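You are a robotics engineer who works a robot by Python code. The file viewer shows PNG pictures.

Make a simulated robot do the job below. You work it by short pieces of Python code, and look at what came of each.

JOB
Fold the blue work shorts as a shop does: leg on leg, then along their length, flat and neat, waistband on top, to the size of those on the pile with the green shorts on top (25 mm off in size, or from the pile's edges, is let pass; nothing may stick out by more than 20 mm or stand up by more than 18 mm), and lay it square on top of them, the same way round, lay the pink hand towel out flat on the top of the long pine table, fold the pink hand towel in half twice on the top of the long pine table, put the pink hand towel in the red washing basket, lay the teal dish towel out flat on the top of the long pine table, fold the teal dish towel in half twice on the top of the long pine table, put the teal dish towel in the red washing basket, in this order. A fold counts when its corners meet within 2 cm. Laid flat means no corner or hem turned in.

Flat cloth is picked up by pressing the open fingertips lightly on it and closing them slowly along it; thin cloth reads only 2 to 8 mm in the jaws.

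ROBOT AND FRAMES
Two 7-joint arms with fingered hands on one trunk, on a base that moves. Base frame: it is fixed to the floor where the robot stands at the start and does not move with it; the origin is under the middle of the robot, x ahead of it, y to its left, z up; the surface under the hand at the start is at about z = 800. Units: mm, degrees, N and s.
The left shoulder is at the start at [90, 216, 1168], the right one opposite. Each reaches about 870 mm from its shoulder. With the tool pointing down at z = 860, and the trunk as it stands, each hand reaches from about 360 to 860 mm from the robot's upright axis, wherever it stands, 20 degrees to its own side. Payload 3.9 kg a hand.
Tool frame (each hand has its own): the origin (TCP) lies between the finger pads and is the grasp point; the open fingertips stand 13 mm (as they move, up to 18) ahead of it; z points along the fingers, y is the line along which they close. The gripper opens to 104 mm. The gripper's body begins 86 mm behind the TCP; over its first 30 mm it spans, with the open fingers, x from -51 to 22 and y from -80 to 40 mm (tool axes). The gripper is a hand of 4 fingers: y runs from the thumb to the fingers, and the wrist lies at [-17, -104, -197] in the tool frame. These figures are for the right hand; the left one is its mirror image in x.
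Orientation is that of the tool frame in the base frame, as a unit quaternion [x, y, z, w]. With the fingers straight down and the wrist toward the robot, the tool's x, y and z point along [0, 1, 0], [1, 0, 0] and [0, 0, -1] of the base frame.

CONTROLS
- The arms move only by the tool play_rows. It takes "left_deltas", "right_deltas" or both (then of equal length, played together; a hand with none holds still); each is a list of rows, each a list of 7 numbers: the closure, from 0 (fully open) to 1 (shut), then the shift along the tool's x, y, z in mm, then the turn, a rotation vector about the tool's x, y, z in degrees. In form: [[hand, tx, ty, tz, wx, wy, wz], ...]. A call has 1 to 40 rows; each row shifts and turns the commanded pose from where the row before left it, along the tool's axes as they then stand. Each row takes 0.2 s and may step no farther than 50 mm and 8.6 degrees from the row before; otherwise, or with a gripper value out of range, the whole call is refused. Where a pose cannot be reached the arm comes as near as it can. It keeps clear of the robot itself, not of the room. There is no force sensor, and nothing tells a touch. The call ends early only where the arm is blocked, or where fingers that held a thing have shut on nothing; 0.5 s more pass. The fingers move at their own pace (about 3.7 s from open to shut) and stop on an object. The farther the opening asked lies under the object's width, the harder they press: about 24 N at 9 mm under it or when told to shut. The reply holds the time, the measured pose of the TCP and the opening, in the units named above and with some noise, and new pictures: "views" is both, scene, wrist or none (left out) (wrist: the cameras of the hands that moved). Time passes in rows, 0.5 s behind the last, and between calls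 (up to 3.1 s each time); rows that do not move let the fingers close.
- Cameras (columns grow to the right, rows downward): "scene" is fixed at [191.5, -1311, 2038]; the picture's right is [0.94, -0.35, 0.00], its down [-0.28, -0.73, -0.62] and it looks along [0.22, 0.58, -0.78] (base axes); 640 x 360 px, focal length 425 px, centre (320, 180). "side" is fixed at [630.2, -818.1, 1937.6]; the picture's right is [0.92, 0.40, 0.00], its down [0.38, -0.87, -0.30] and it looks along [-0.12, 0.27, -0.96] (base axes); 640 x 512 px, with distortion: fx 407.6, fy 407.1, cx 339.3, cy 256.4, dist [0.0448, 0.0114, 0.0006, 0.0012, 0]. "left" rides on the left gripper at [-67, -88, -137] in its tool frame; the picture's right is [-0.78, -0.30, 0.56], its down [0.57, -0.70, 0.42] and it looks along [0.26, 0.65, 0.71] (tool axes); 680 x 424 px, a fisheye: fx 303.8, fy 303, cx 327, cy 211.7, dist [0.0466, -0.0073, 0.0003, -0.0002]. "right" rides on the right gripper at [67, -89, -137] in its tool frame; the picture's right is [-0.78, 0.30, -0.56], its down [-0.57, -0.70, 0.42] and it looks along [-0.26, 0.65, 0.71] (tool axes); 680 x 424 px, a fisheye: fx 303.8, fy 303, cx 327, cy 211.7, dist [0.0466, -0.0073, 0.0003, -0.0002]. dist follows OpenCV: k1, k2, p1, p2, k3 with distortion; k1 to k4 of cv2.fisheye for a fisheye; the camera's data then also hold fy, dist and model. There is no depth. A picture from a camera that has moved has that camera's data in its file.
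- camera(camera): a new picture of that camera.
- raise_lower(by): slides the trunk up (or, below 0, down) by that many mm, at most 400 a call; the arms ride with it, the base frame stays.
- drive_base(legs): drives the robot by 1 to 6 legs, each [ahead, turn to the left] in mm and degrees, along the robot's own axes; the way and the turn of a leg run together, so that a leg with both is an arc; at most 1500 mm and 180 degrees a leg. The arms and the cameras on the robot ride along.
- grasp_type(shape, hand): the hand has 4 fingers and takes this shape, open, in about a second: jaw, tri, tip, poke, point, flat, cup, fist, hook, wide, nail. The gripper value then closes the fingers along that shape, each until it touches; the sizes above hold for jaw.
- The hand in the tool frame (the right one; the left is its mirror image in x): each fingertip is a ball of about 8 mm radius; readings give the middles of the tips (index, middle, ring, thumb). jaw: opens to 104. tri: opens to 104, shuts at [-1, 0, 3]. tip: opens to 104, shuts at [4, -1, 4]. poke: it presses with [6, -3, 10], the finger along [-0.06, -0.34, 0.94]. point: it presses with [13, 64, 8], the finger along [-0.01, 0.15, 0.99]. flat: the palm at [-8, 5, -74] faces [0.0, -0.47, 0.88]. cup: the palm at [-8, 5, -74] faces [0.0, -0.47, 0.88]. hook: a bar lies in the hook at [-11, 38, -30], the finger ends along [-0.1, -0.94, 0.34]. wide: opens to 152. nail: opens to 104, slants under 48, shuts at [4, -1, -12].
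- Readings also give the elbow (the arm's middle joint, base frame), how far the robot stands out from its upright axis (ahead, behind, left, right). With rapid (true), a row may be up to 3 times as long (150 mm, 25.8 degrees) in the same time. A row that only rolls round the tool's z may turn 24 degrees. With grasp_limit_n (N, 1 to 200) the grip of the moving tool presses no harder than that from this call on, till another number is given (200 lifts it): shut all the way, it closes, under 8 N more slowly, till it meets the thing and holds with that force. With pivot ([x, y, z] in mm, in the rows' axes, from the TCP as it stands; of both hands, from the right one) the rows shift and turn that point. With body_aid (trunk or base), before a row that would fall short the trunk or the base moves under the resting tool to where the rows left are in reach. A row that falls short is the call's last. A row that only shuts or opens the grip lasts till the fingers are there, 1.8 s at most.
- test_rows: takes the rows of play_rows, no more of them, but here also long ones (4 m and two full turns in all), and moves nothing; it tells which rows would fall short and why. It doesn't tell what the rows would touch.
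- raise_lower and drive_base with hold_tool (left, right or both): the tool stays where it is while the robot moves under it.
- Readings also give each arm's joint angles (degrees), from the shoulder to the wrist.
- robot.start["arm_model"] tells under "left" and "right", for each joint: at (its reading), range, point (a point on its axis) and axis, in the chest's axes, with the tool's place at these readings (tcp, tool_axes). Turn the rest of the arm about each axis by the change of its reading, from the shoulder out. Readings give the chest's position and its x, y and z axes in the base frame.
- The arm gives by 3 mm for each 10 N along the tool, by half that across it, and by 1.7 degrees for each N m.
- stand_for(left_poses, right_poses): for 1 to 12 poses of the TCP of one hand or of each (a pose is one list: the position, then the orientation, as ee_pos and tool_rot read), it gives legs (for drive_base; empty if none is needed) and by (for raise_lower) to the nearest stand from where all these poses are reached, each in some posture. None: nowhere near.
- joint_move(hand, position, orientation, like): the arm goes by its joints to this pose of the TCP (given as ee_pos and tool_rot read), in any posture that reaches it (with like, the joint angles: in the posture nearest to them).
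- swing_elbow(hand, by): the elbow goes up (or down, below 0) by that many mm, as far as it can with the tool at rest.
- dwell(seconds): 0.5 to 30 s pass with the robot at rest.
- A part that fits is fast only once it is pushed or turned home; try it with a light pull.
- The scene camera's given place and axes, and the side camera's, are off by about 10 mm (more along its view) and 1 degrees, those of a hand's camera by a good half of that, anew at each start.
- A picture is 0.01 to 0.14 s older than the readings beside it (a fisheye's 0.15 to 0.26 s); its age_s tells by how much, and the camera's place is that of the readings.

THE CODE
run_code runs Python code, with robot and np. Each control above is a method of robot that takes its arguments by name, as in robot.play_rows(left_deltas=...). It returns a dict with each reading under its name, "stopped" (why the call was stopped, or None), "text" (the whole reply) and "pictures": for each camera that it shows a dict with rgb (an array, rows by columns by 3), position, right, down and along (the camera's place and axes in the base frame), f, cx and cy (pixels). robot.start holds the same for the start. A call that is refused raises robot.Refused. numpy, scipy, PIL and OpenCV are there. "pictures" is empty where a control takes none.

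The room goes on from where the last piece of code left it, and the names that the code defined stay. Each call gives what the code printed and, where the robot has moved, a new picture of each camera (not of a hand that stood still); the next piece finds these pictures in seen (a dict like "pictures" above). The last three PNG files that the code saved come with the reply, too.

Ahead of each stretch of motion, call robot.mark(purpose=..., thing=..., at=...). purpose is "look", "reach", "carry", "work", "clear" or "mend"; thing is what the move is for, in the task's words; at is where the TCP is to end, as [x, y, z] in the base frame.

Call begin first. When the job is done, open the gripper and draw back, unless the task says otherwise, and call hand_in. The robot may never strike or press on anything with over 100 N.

Request:
begin()

```text
The code runs in /workdir/runs/start0.
clock: 0.0
left_ee_pos: [621.6, -22.5, 1155.9]
left_tool_rot: [0.706, 0.708, 0.002, -0.003]
left_finger_gap: 103.8
left_shape: jaw
left_fingertips: [[-11.7, 58.8, 3.3], [11.1, 59.4, 4.2], [34.5, 59.7, 0.3], [0.8, -60.2, 1.4]]
left_joint angles: [102.3, 40.8, -63.3, 72.1, -107.4, 87.8, -127.9]
left_elbow: [357.1, 282.0, 1262.9]
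right_ee_pos: [415.0, -440.8, 1099.3]
right_tool_rot: [0.708, 0.707, -0.002, 0.002]
right_finger_gap: 103.8
right_shape: jaw
right_fingertips: [[12.2, 59.0, 3.5], [-10.6, 60.3, 3.7], [-35.7, 58.8, 0.6], [-0.5, -59.7, 1.3]]
right_joint angles: [-12.3, 69.1, 48.2, 131.1, 80.1, -96.2, 22.2]
right_elbow: [51.1, -501.2, 1062.1]
trunk travel left (down, up): [-597.0, 343.0]
robot x, y, heading: [0.7, -0.8, -0.0]
stands out: [700.0, 240.0, 350.0, 570.0]
chest position: [0.3, -0.0, 1143.6]
chest axes: [[1.0, 0.0, -0.0002], [0.0, 1.0, 0.0001], [0.0002, -0.0001, 1.0]]
at 0 s; pictures: scene, right, left, side
```

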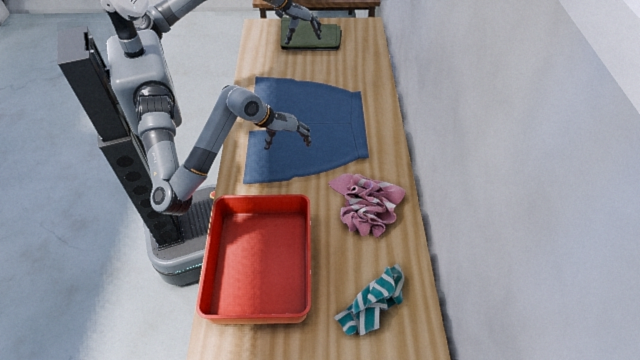

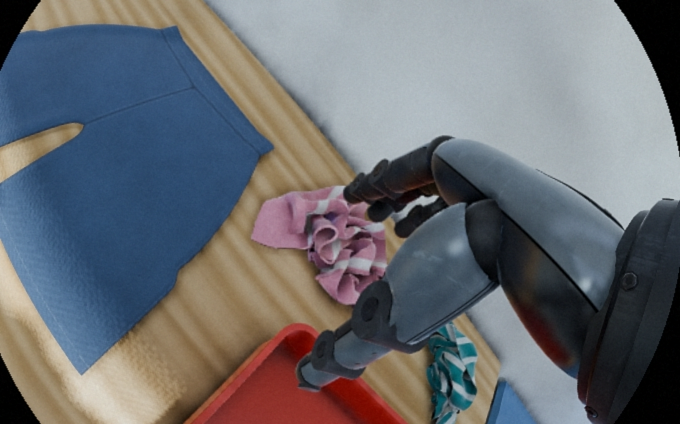

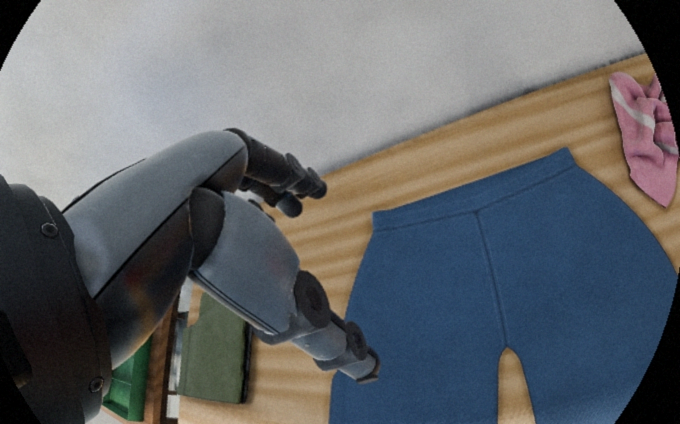

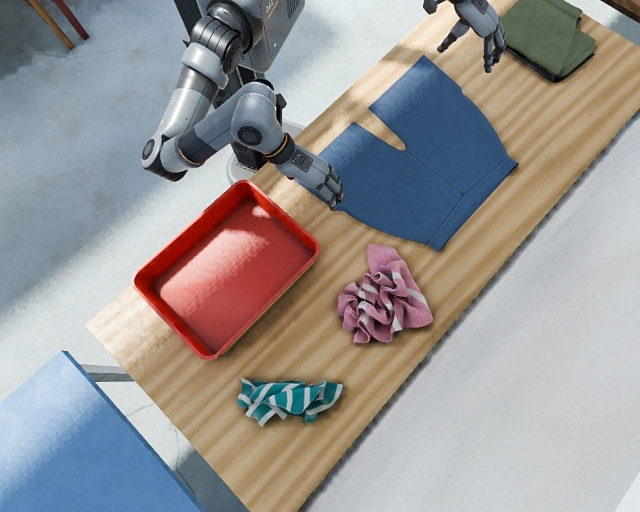

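```python
import numpy as np, cv2, json, os
from PIL import Image
S=robot.start
print(S.keys())
for k,p in S['pictures'].items():
    print(k,{a:(b if a!='rgb' else b.shape) for a,b in p.items()})
print(S['arm_model'])
print(os.getcwd(), os.listdir('.'))
print(S['text'])
```

```text
dict_keys(['stopped', 'text', 'clock', 'left_ee_pos', 'left_tool_rot', 'left_finger_gap', 'left_shape', 'left_fingertips', 'left_joint angles', 'left_elbow', 'right_ee_pos', 'right_tool_rot', 'right_finger_gap', 'right_shape', 'right_fingertips', 'right_joint angles', 'right_elbow', 'trunk travel left (down, up)', 'robot x, y, heading', 'stands out', 'chest position', 'chest axes', 'pictures', 'arm_model'])
scene {'position': array([  191.5, -1311. ,  2038. ]), 'right': array([ 0.9352, -0.3542,  0.    ]), 'down': array([-0.277 , -0.7311, -0.6235]), 'along': array([ 0.2209,  0.5831, -0.7818]), 'f': 425.1, 'cx': 320.0, 'cy': 180.0, 'age_s': 0.067, 'rgb': (360, 640, 3)}
right {'position': array([ 326.9, -373.5, 1235.2]), 'right': array([ 0.2962, -0.7736,  0.5603]), 'down': array([-0.7035, -0.5735, -0.4198]), 'along': array([ 0.646 , -0.2697, -0.7141]), 'f': 303.8, 'cx': 327.0, 'cy': 211.7, 'fy': 303.0, 'dist': array([ 0.0466, -0.0073,  0.0003, -0.0002]), 'model': 'fisheye', 'age_s': 0.221, 'rgb': (424, 680, 3)}
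left {'position': array([ 532.7,  -90.7, 1292.1]), 'right': array([-0.2957, -0.7738, -0.5602]), 'down': array([-0.7054,  0.5723, -0.4182]), 'along': array([ 0.6443,  0.2714, -0.7151]), 'f': 303.8, 'cx': 327.0, 'cy': 211.7, 'fy': 303.0, 'dist': array([ 0.0466, -0.0073,  0.0003, -0.0002]), 'model': 'fisheye', 'age_s': 0.202, 'rgb': (424, 680, 3)}
side {'position': array([ 630.2, -818.1, 1937.6]), 'right': array([0.9153, 0.4027, 0.    ]), 'down': array([ 0.3847, -0.8744, -0.2957]), 'along': array([-0.1191,  0.2706, -0.9553]), 'f': 407.6, 'cx': 339.3, 'cy': 256.4, 'fy': 407.1, 'dist': array([0.0448, 0.0114, 0.0006, 0.0012, 0.    ]), 'model': 'radial', 'age_s': 0.066, 'rgb': (512, 640, 3)}
{'left': {'at': [102.26, 40.77, -63.29, 72.05, -107.42, 87.75, -127.85], 'range': [[-66.0, 170.0], [-23.0, 147.0], [-147.0, 147.0], [2.0, 144.0], [-164.0, 164.0], [-115.0, 115.0], [-172.0, 172.0]], 'point': [[69.8, 153.7, 0.1], [89.9, 215.9, 23.8], [167.6, 244.0, 50.2], [356.4, 281.9, 119.3], [435.9, 213.6, 161.8], [517.0, -7.0, 209.3], [550.0, -6.5, 165.3]], 'axis': [[0.0001, -0.9554, -0.2954], [-0.2125, -0.2886, 0.9336], [-0.8956, -0.3246, -0.3043], [0.3655, -0.147, -0.9191], [-0.5173, 0.7889, -0.3318], [0.6289, 0.6134, 0.4777], [-0.6002, -0.0075, 0.7998]], 'slides': [False, False, False, False, False, False, False], 'tcp': [621.2, -22.1, 12.5], 'tool_axes': [[-0.0042, 1.0, 0.0062], [1.0, 0.0042, -0.0019], [-0.002, 0.0062, -1.0]]}, 'right': {'at': [-12.29, 69.14, 48.17, 131.12, 80.14, -96.17, 22.18], 'range': [[-66.0, 170.0], [-23.0, 147.0], [-147.0, 147.0], [2.0, 144.0], [-164.0, 164.0], [-115.0, 115.0], [-172.0, 172.0]], 'point': [[69.8, -153.4, 0.1], [65.4, -222.8, 0.6], [54.1, -303.5, -29.2], [50.6, -501.0, -82.2], [136.1, -486.8, -9.5], [310.1, -456.3, 152.6], [343.2, -456.6, 108.7]],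 'axis': [[-0.0001, -0.9553, 0.2957], [-0.9771, 0.0629, 0.2032], [-0.1312, -0.9303, -0.3425], [-0.6164, -0.1941, 0.7631], [0.6711, 0.3774, 0.6381], [0.3002, -0.9253, 0.2316], [0.6018, -0.0047, -0.7987]], 'slides': [False, False, False, False, False, False, False], 'tcp': [414.6, -440.6, -44.0], 'tool_axes': [[0.0015, 1.0, -0.0048], [1.0, -0.0015, -0.0001], [-0.0001, -0.0048, -1.0]]}}
/workdir/runs/start0 ['now.json', '.link', '.new', '.mark', '.shown', 'printed.txt', 'pics']
clock: 0.0
left_ee_pos: [621.6, -22.5, 1155.9]
left_tool_rot: [0.706, 0.708, 0.002, -0.003]
left_finger_gap: 103.8
left_shape: jaw
left_fingertips: [[-11.7, 58.8, 3.3], [11.1, 59.4, 4.2], [34.5, 59.7, 0.3], [0.8, -60.2, 1.4]]
left_joint angles: [102.3, 40.8, -63.3, 72.1, -107.4, 87.8, -127.9]
left_elbow: [357.1, 282.0, 1262.9]
right_ee_pos: [415.0, -440.8, 1099.3]
right_tool_rot: [0.708, 0.707, -0.002, 0.002]
right_finger_gap: 103.8
right_shape: jaw
right_fingertips: [[12.2, 59.0, 3.5], [-10.6, 60.3, 3.7], [-35.7, 58.8, 0.6], [-0.5, -59.7, 1.3]]
right_joint angles: [-12.3, 69.1, 48.2, 131.1, 80.1, -96.2, 22.2]
right_elbow: [51.1, -501.2, 1062.1]
trunk travel left (down, up): [-597.0, 343.0]
robot x, y, heading: [0.7, -0.8, -0.0]
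stands out: [700.0, 240.0, 350.0, 570.0]
chest position: [0.3, -0.0, 1143.6]
chest axes: [[1.0, 0.0, -0.0002], [0.0, 1.0, 0.0001], [0.0002, -0.0001, 1.0]]
at 0 s; pictures: none, as the robot has not moved
```

```python
lib = r'''
import numpy as np, cv2
from PIL import Image
from scipy.spatial.transform import Rotation as Rot
def Kof(p):
    return np.array([[p['f'],0,p['cx']],[0,p.get('fy',p['f']),p['cy']],[0,0,1.]])
def proj(p,P):
    P=np.asarray(P,float); sh=P.shape[:-1]
    d=P.reshape(-1,3)-p['position']
    x=d@p['right']; y=d@p['down']; z=d@p['along']
    m=p.get('model')
    fx=p['f']; fy=p.get('fy',fx)
    if m=='fisheye':
        r=np.hypot(x,y); th=np.arctan2(r,z); k=p['dist']
        td=th*(1+k[0]*th**2+k[1]*th**4+k[2]*th**6+k[3]*th**8)
        s=td/np.maximum(r,1e-9); u=x*s; v=y*s
    else:
        z=np.where(z<1e-3,1e-3,z)
        u=x/z; v=y/z
        if m=='radial':
            k1,k2,p1,p2,k3=p['dist']; r2=u*u+v*v
            f=1+k1*r2+k2*r2**2+k3*r2**3
            u,v=u*f+2*p1*u*v+p2*(r2+2*u*u), v*f+p1*(r2+2*v*v)+2*p2*u*v
    return np.stack([fx*u+p['cx'],fy*v+p['cy']],-1).reshape(sh+(2,))
def ray(p,uv):
    uv=np.asarray(uv,float).reshape(-1,2)
    m=p.get('model'); fx=p['f']; fy=p.get('fy',fx)
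    u=(uv[:,0]-p['cx'])/fx; v=(uv[:,1]-p['cy'])/fy
    if m=='fisheye':
        td=np.hypot(u,v); th=td.copy(); k=p['dist']
        for i in range(20):
            th=td/(1+k[0]*th**2+k[1]*th**4+k[2]*th**6+k[3]*th**8)
        s=np.sin(th)/np.maximum(td,1e-9)
        d=np.stack([u*s,v*s,np.cos(th)],-1)
    else:
        if m=='radial':
            pts=cv2.undistortPoints(uv.reshape(-1,1,2),Kof(p),np.array(p['dist'])).reshape(-1,2)
            u,v=pts[:,0],pts[:,1]
        d=np.stack([u,v,np.ones_like(u)],-1)
    D=d@np.array([p['right'],p['down'],p['along']])
    return D/np.linalg.norm(D,axis=1,keepdims=True)
def bp(p,uv,z=800):
    D=ray(p,uv); t=(z-p['position'][2])/D[:,2]
    return p['position']+D*t[:,None]
def tri(obs):
    A=np.zeros((3,3)); b=np.zeros(3)
    for p,uv in obs:
        d=ray(p,uv)[0]; M=np.eye(3)-np.outer(d,d); A+=M; b+=M@p['position']
    X=np.linalg.solve(A,b)
    res=[float(np.linalg.norm((np.eye(3)-np.outer(ray(p,uv)[0],ray(p,uv)[0]))@(X-p['position']))) for p,uv in obs]
    return X,res
def ortho(p,xr,yr,z=800,s=1.0,grid=50,gain=1.0):
    # picture: up = +x, left = +y ; s px per mm
    W=int((yr[1]-yr[0])*s); H=int((xr[1]-xr[0])*s)
    ys=yr[1]-(np.arange(W)+.5)/s; xs=xr[1]-(np.arange(H)+.5)/s
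    X,Y=np.meshgrid(xs,ys,indexing='ij')
    uv=proj(p,np.stack([X,Y,np.full_like(X,z)],-1)).astype(np.float32)
    im=cv2.remap(np.ascontiguousarray(p['rgb']),uv[...,0],uv[...,1],cv2.INTER_CUBIC)
    if gain!=1: im=np.clip(im.astype(float)*gain,0,255).astype(np.uint8)
    if grid:
        ov=im.copy()
        for x in range(int(np.ceil(xr[0]/grid))*grid,int(xr[1])+1,grid):
            r=int((xr[1]-x)*s); cv2.line(ov,(0,r),(W,r),(255,255,255),1)
        for y in range(int(np.ceil(yr[0]/grid))*grid,int(yr[1])+1,grid):
            c=int((yr[1]-y)*s); cv2.line(ov,(c,0),(c,H),(255,255,255),1)
        im=cv2.addWeighted(ov,0.22,im,0.78,0)
        st=grid if grid*s>=45 else 2*grid
        for x in range(int(np.ceil(xr[0]/st))*st,int(xr[1])+1,st):
            cv2.putText(im,str(x),(2,int((xr[1]-x)*s)+4),0,0.4,(255,255,0),1)
        for y in range(int(np.ceil(yr[0]/st))*st,int(yr[1])+1,st):
            cv2.putText(im,str(y),(int((yr[1]-y)*s)-14,12),0,0.4,(255,255,0),1)
    return im
def save(im,name): Image.fromarray(im).save(name)
def crop(p,x0,y0,x1,y1,k=4,gain=1.0):
    im=p['rgb'][y0:y1,x0:x1]
    im=cv2.resize(im,None,fx=k,fy=k,interpolation=cv2.INTER_CUBIC)
    if gain!=1: im=np.clip(im.astype(float)*gain,0,255).astype(np.uint8)
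    st=10 if k>=5 else 20
    for x in range((x0//st+1)*st,x1,st):
        c=int((x-x0+.5)*k); cv2.line(im,(c,0),(c,6),(255,255,0),1); cv2.putText(im,str(x),(c-12,17),0,0.35,(255,255,0),1)
    for y in range((y0//st+1)*st,y1,st):
        r=int((y-y0+.5)*k); cv2.line(im,(0,r),(6,r),(255,255,0),1); cv2.putText(im,str(y),(8,r+4),0,0.35,(255,255,0),1)
    return im
'''
open('lib.py','w').write(lib); exec(lib)
np.set_printoptions(precision=1,suppress=True)
P0=S['pictures']
save(ortho(P0['side'],(150,1100),(-1400,700),s=0.7,grid=50),'a.png')
save(ortho(P0['scene'],(150,1100),(-1400,700),s=0.7,grid=50),'b.png')
save(ortho(P0['left'],(150,1100),(-700,700),s=1.0,grid=50,gain=1.3),'c.png')
```

```text
at 0 s; pictures: a.png, b.png, c.png
```

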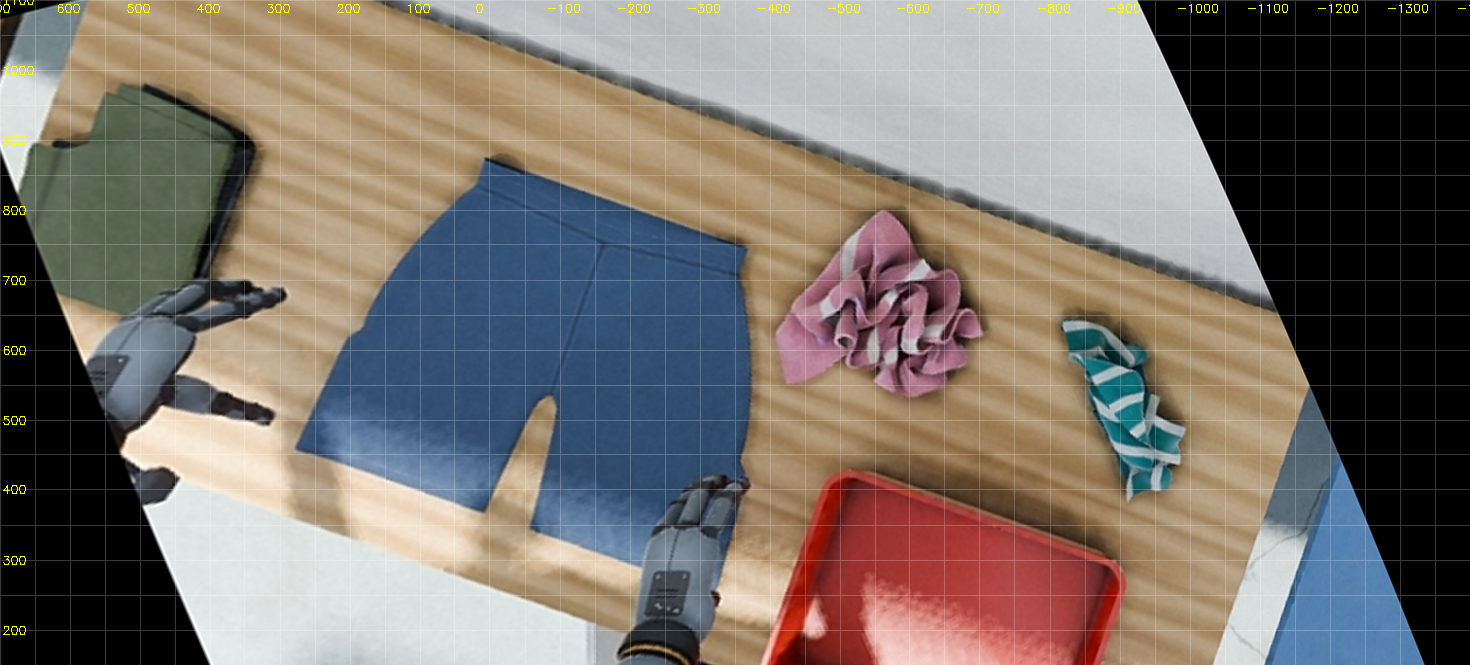

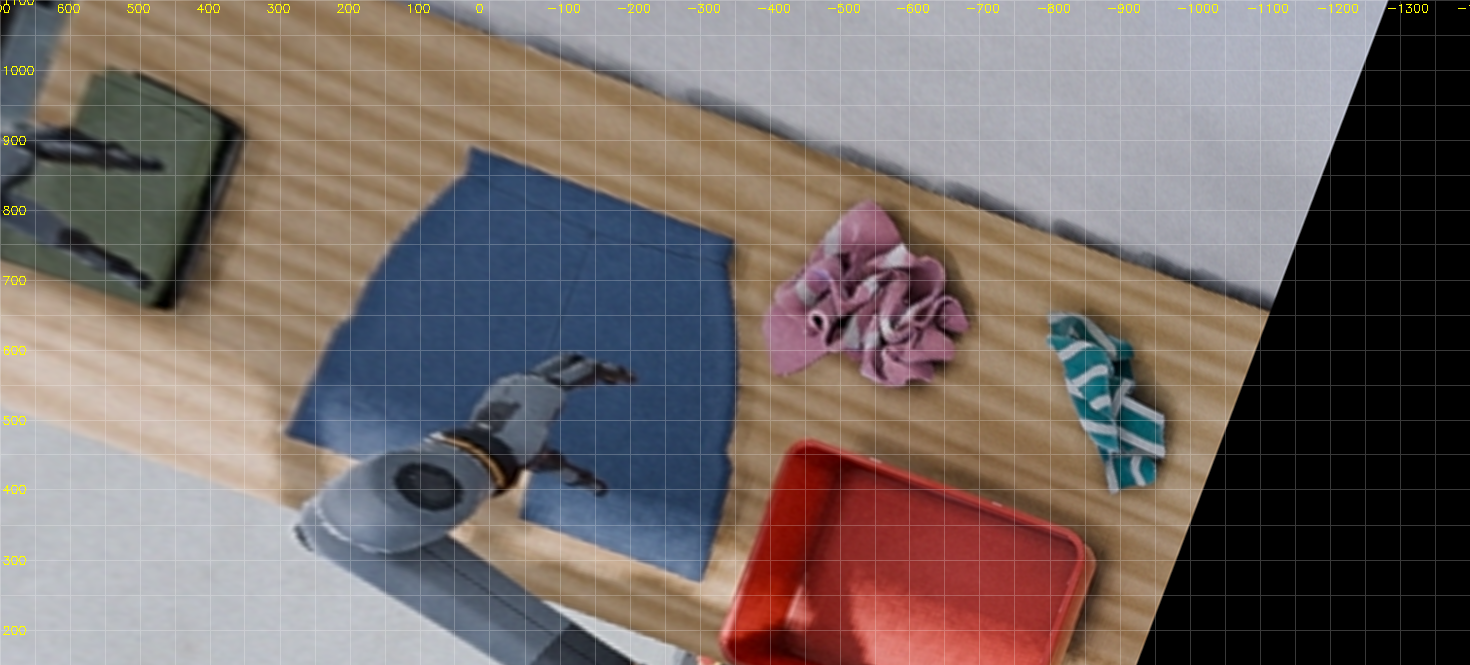

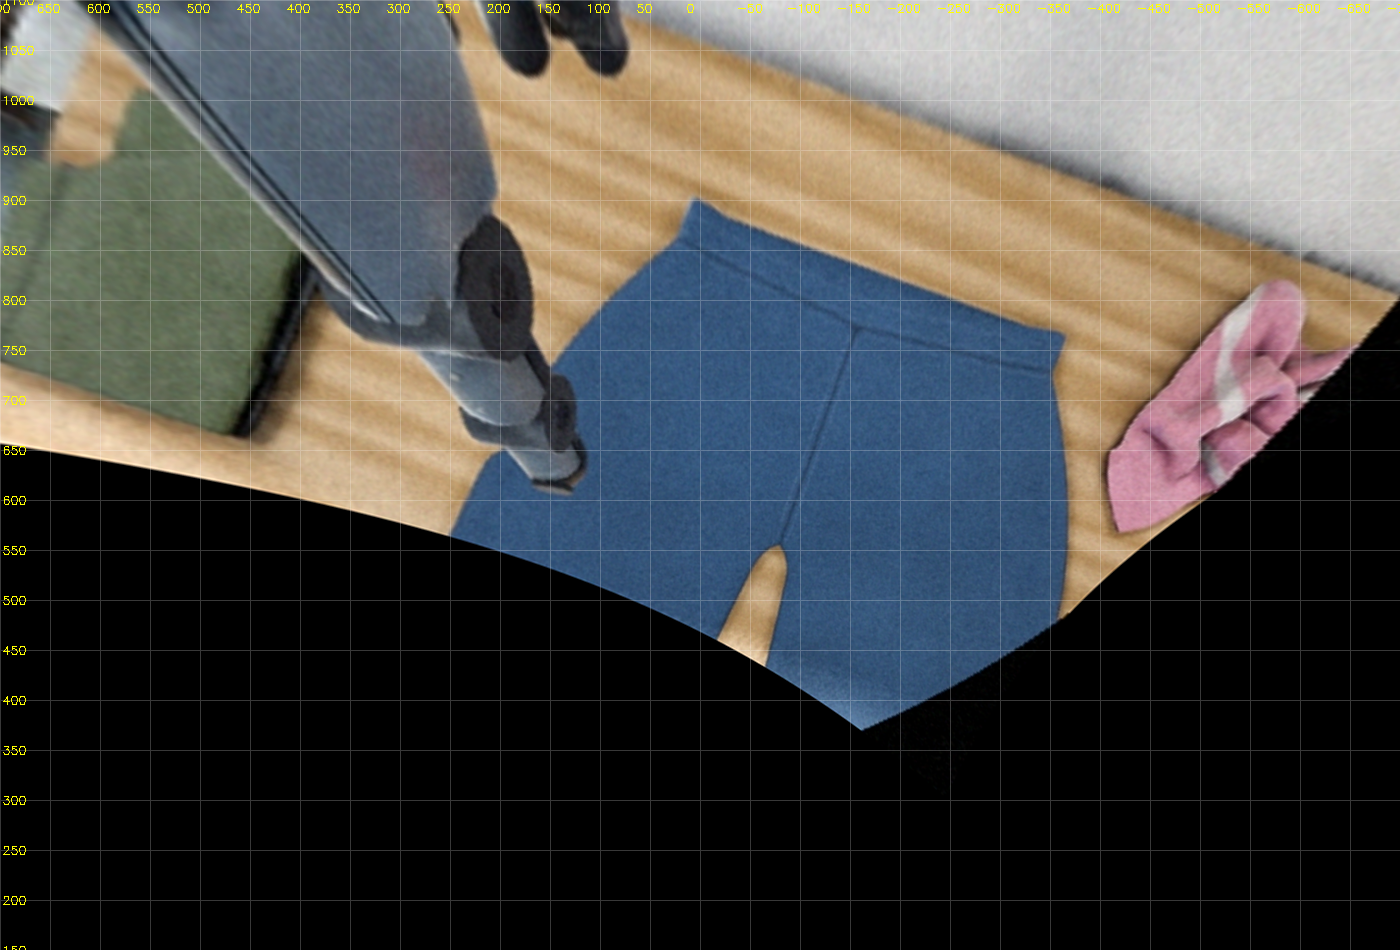

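```python
def shot(c,n=4):
    ps=[robot.camera(camera=c)['pictures'][c] for i in range(n)]
    p=dict(ps[-1]); p['rgb']=np.mean([q['rgb'].astype(float) for q in ps],0).round().astype(np.uint8)
    return p
A={c:shot(c,6) for c in ['scene','side','left','right']}
save(crop(A['side'],480,0,640,110,8,1.4),'a.png')
save(crop(A['scene'],250,0,380,70,10,1.4),'b.png')
save(crop(A['left'],140,260,300,424,6,1.8),'c.png')
print(robot.camera(camera='side')['text'])
```

```text
taken
at 0 s; pictures: a.png, b.png, c.png
```

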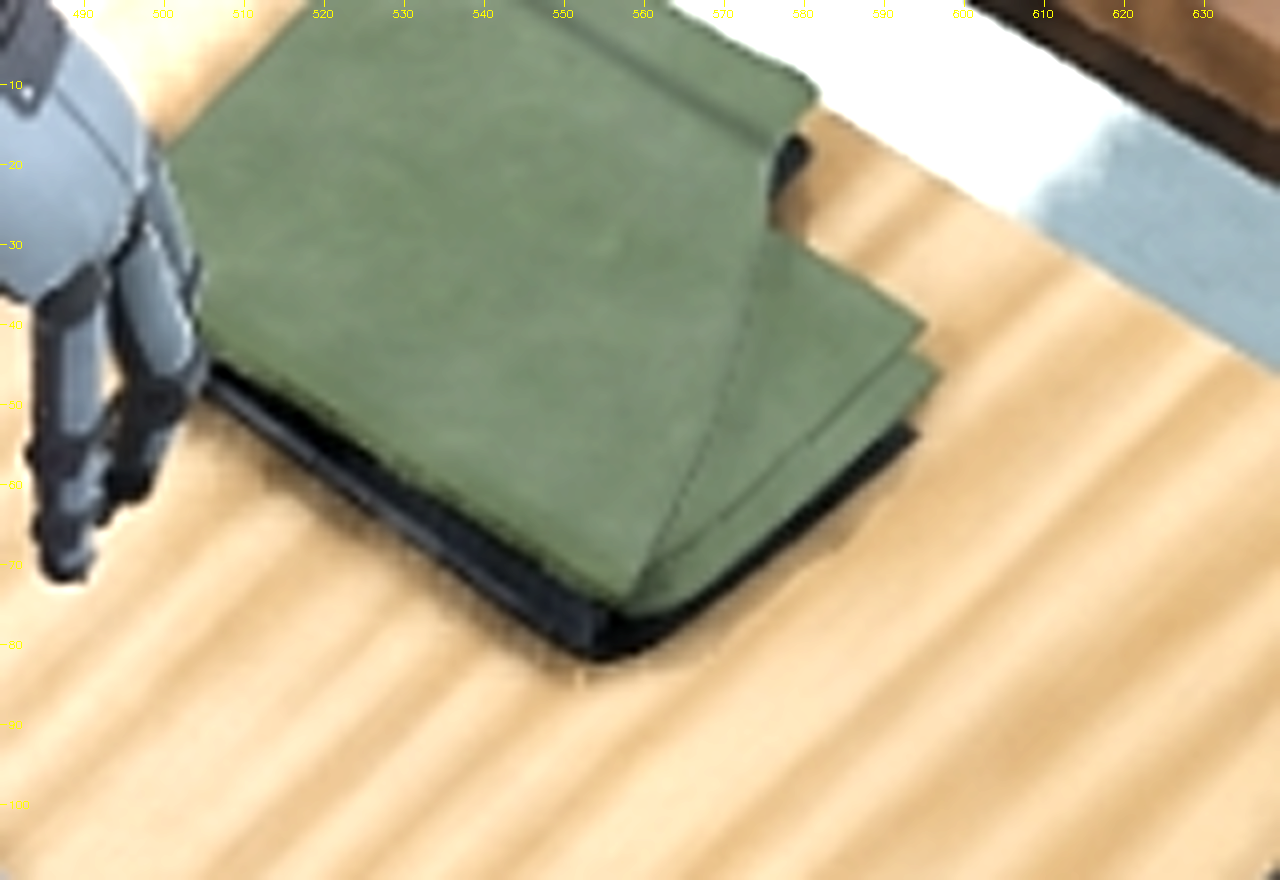

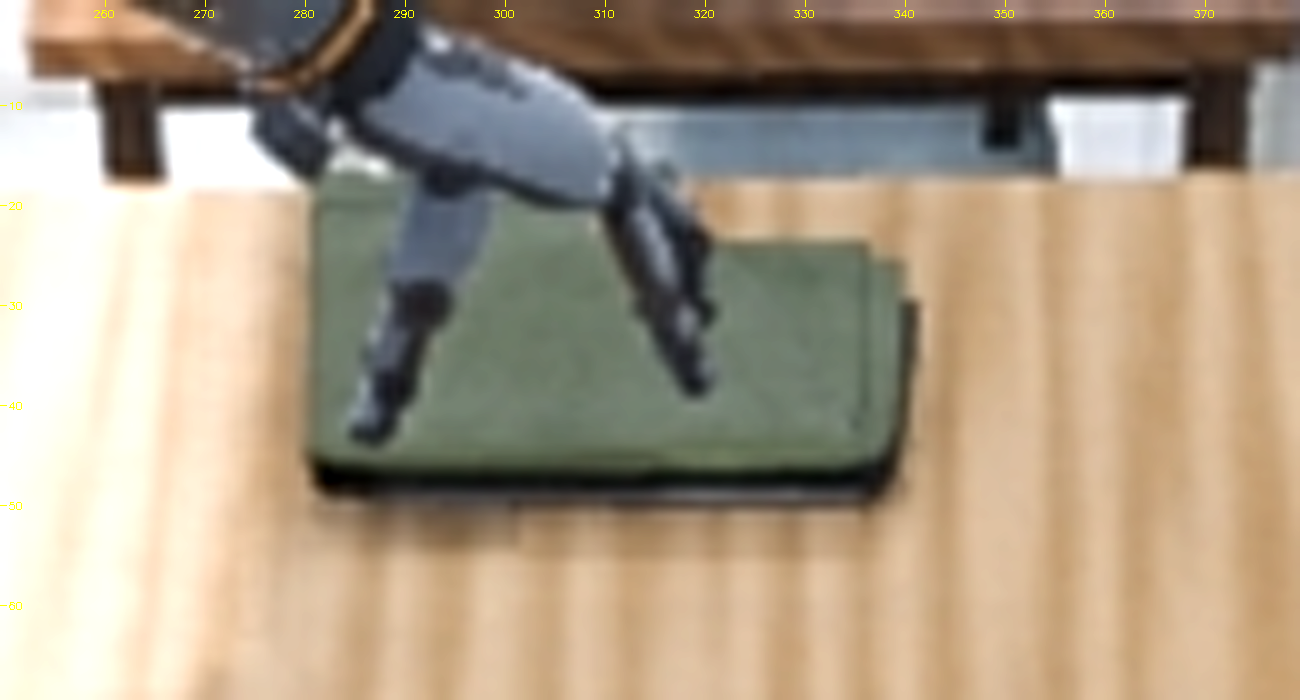

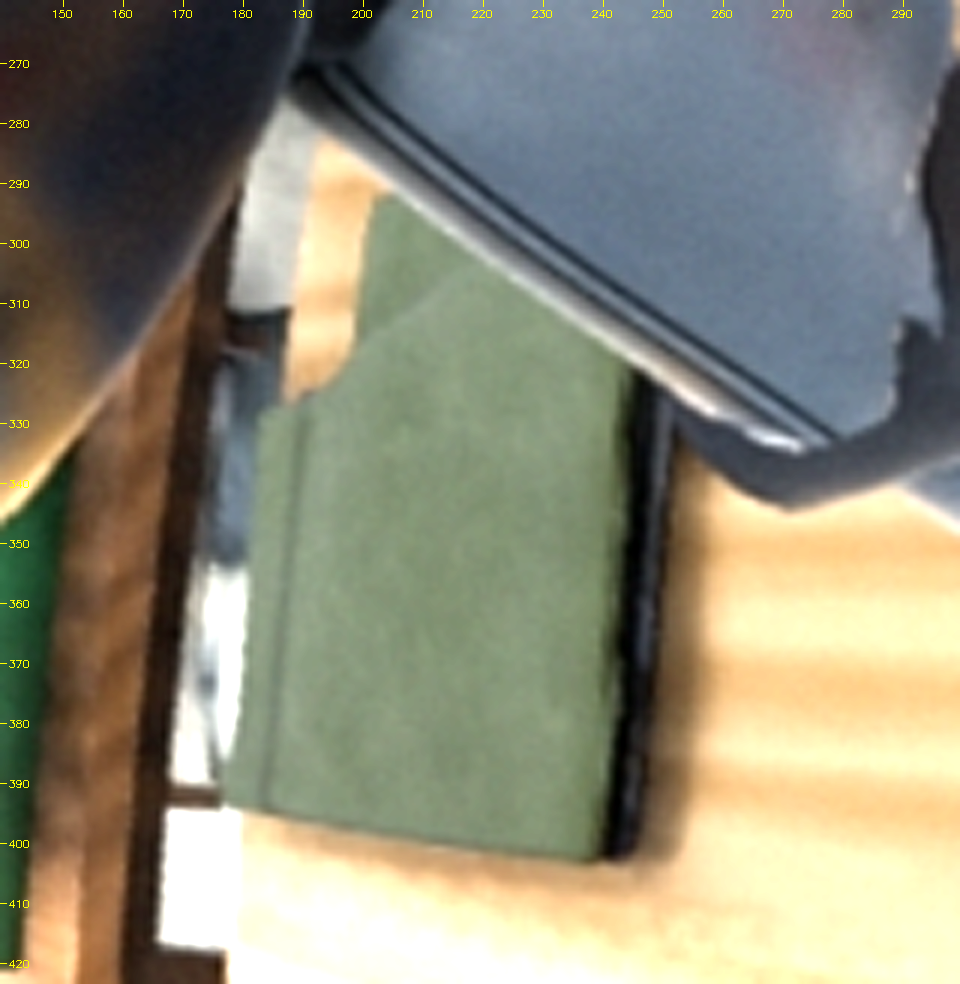

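```python
save(crop(A['side'],280,40,540,270,5,1.2),'a.png')
save(crop(A['scene'],220,60,400,200,7,1.2),'b.png')
save(crop(A['left'],320,120,680,424,3,1.6),'c.png')
```

```text
at 0 s; pictures: a.png, b.png, c.png
```

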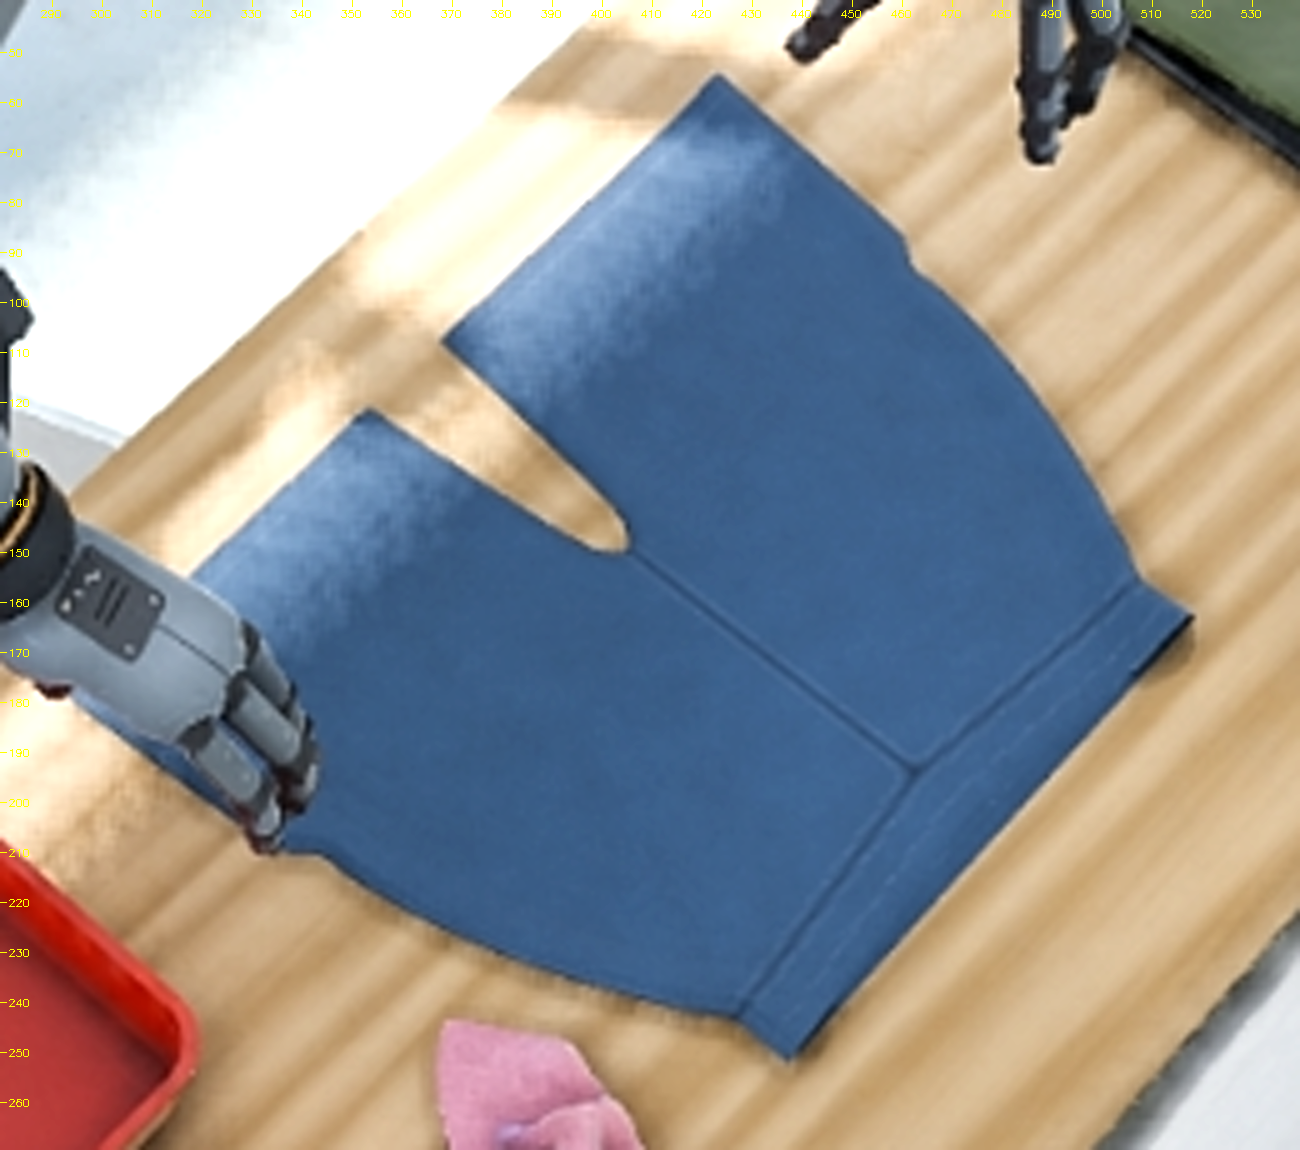

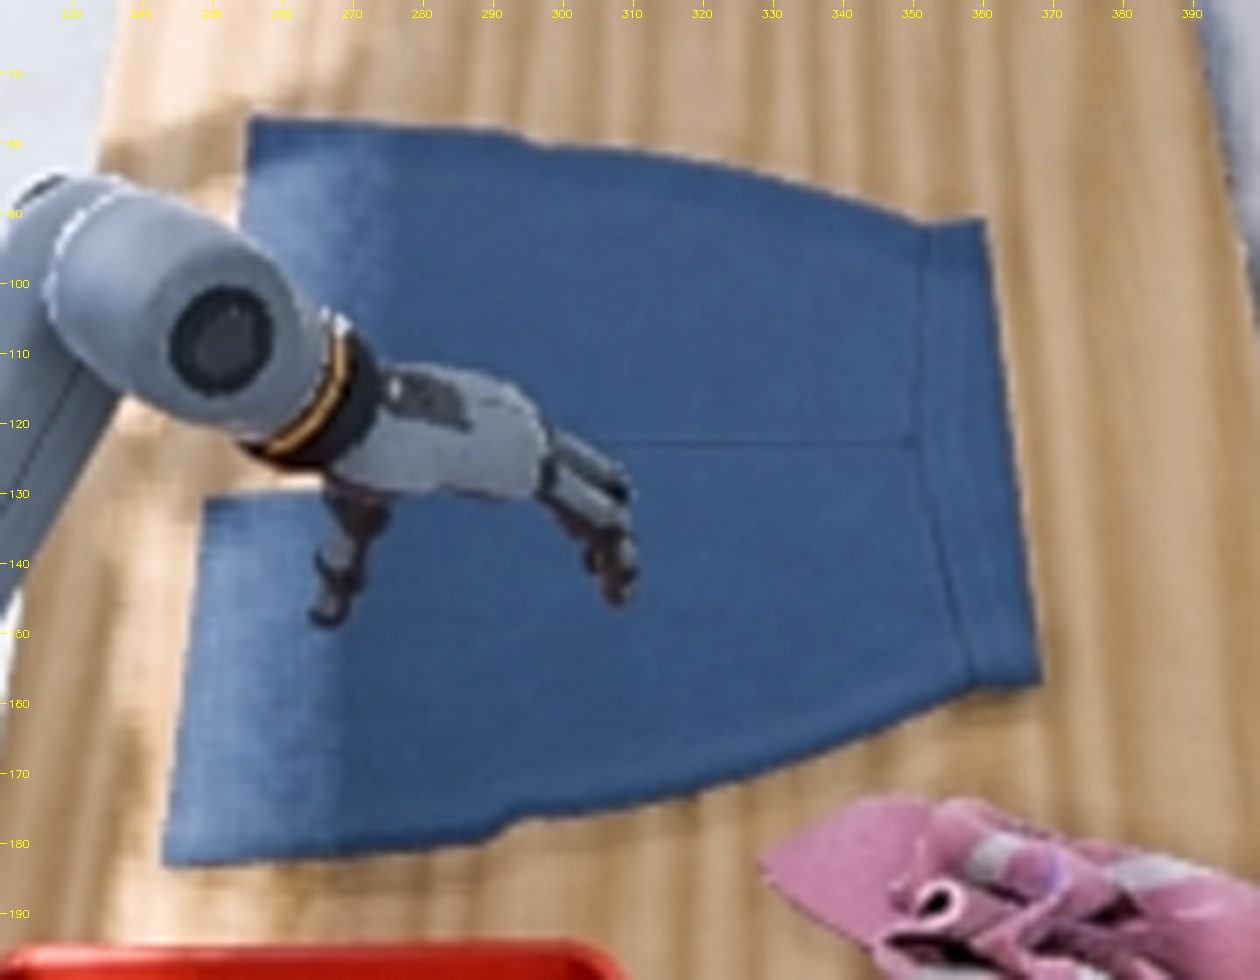

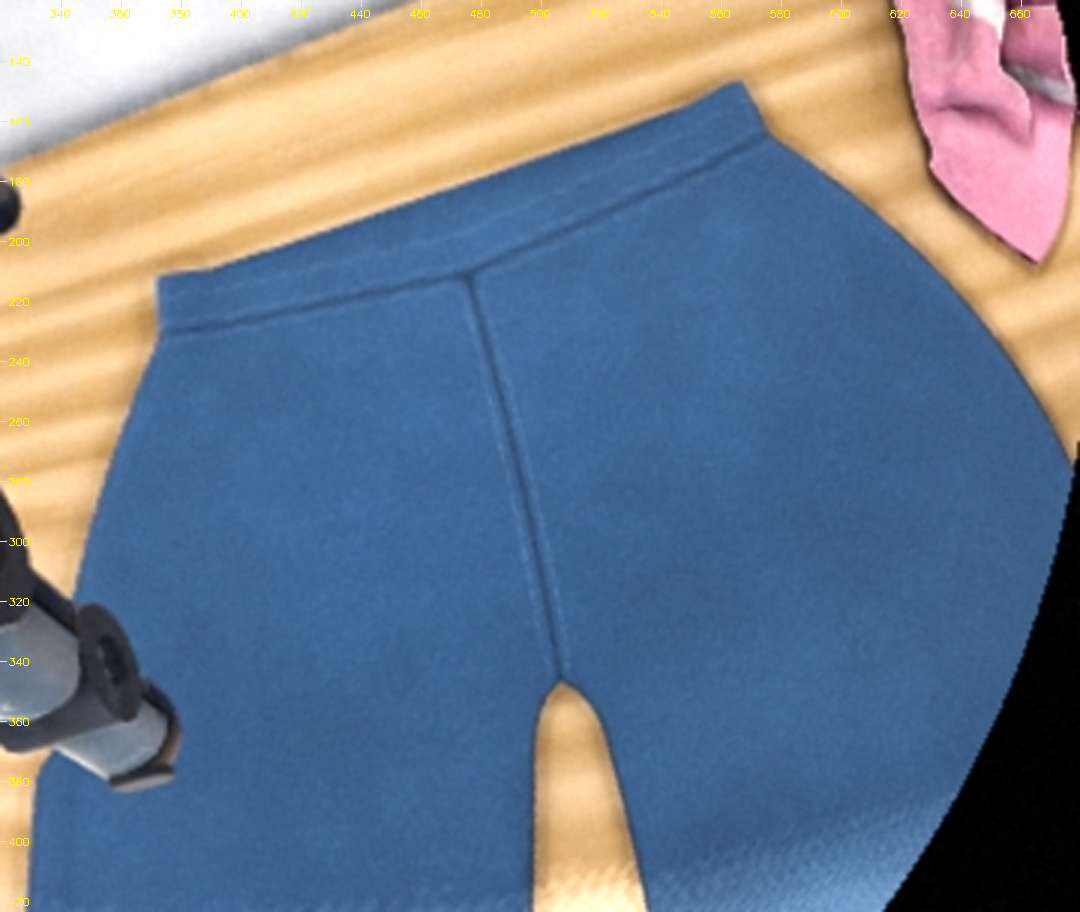

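```python
save(crop(A['right'],0,0,400,424,3,1.4),'a.png')
save(crop(A['side'],320,230,450,360,8,1.2),'b.png')
save(crop(A['side'],220,350,360,450,8,1.2),'c.png')
```

```text
at 0 s; pictures: a.png, b.png, c.png
```

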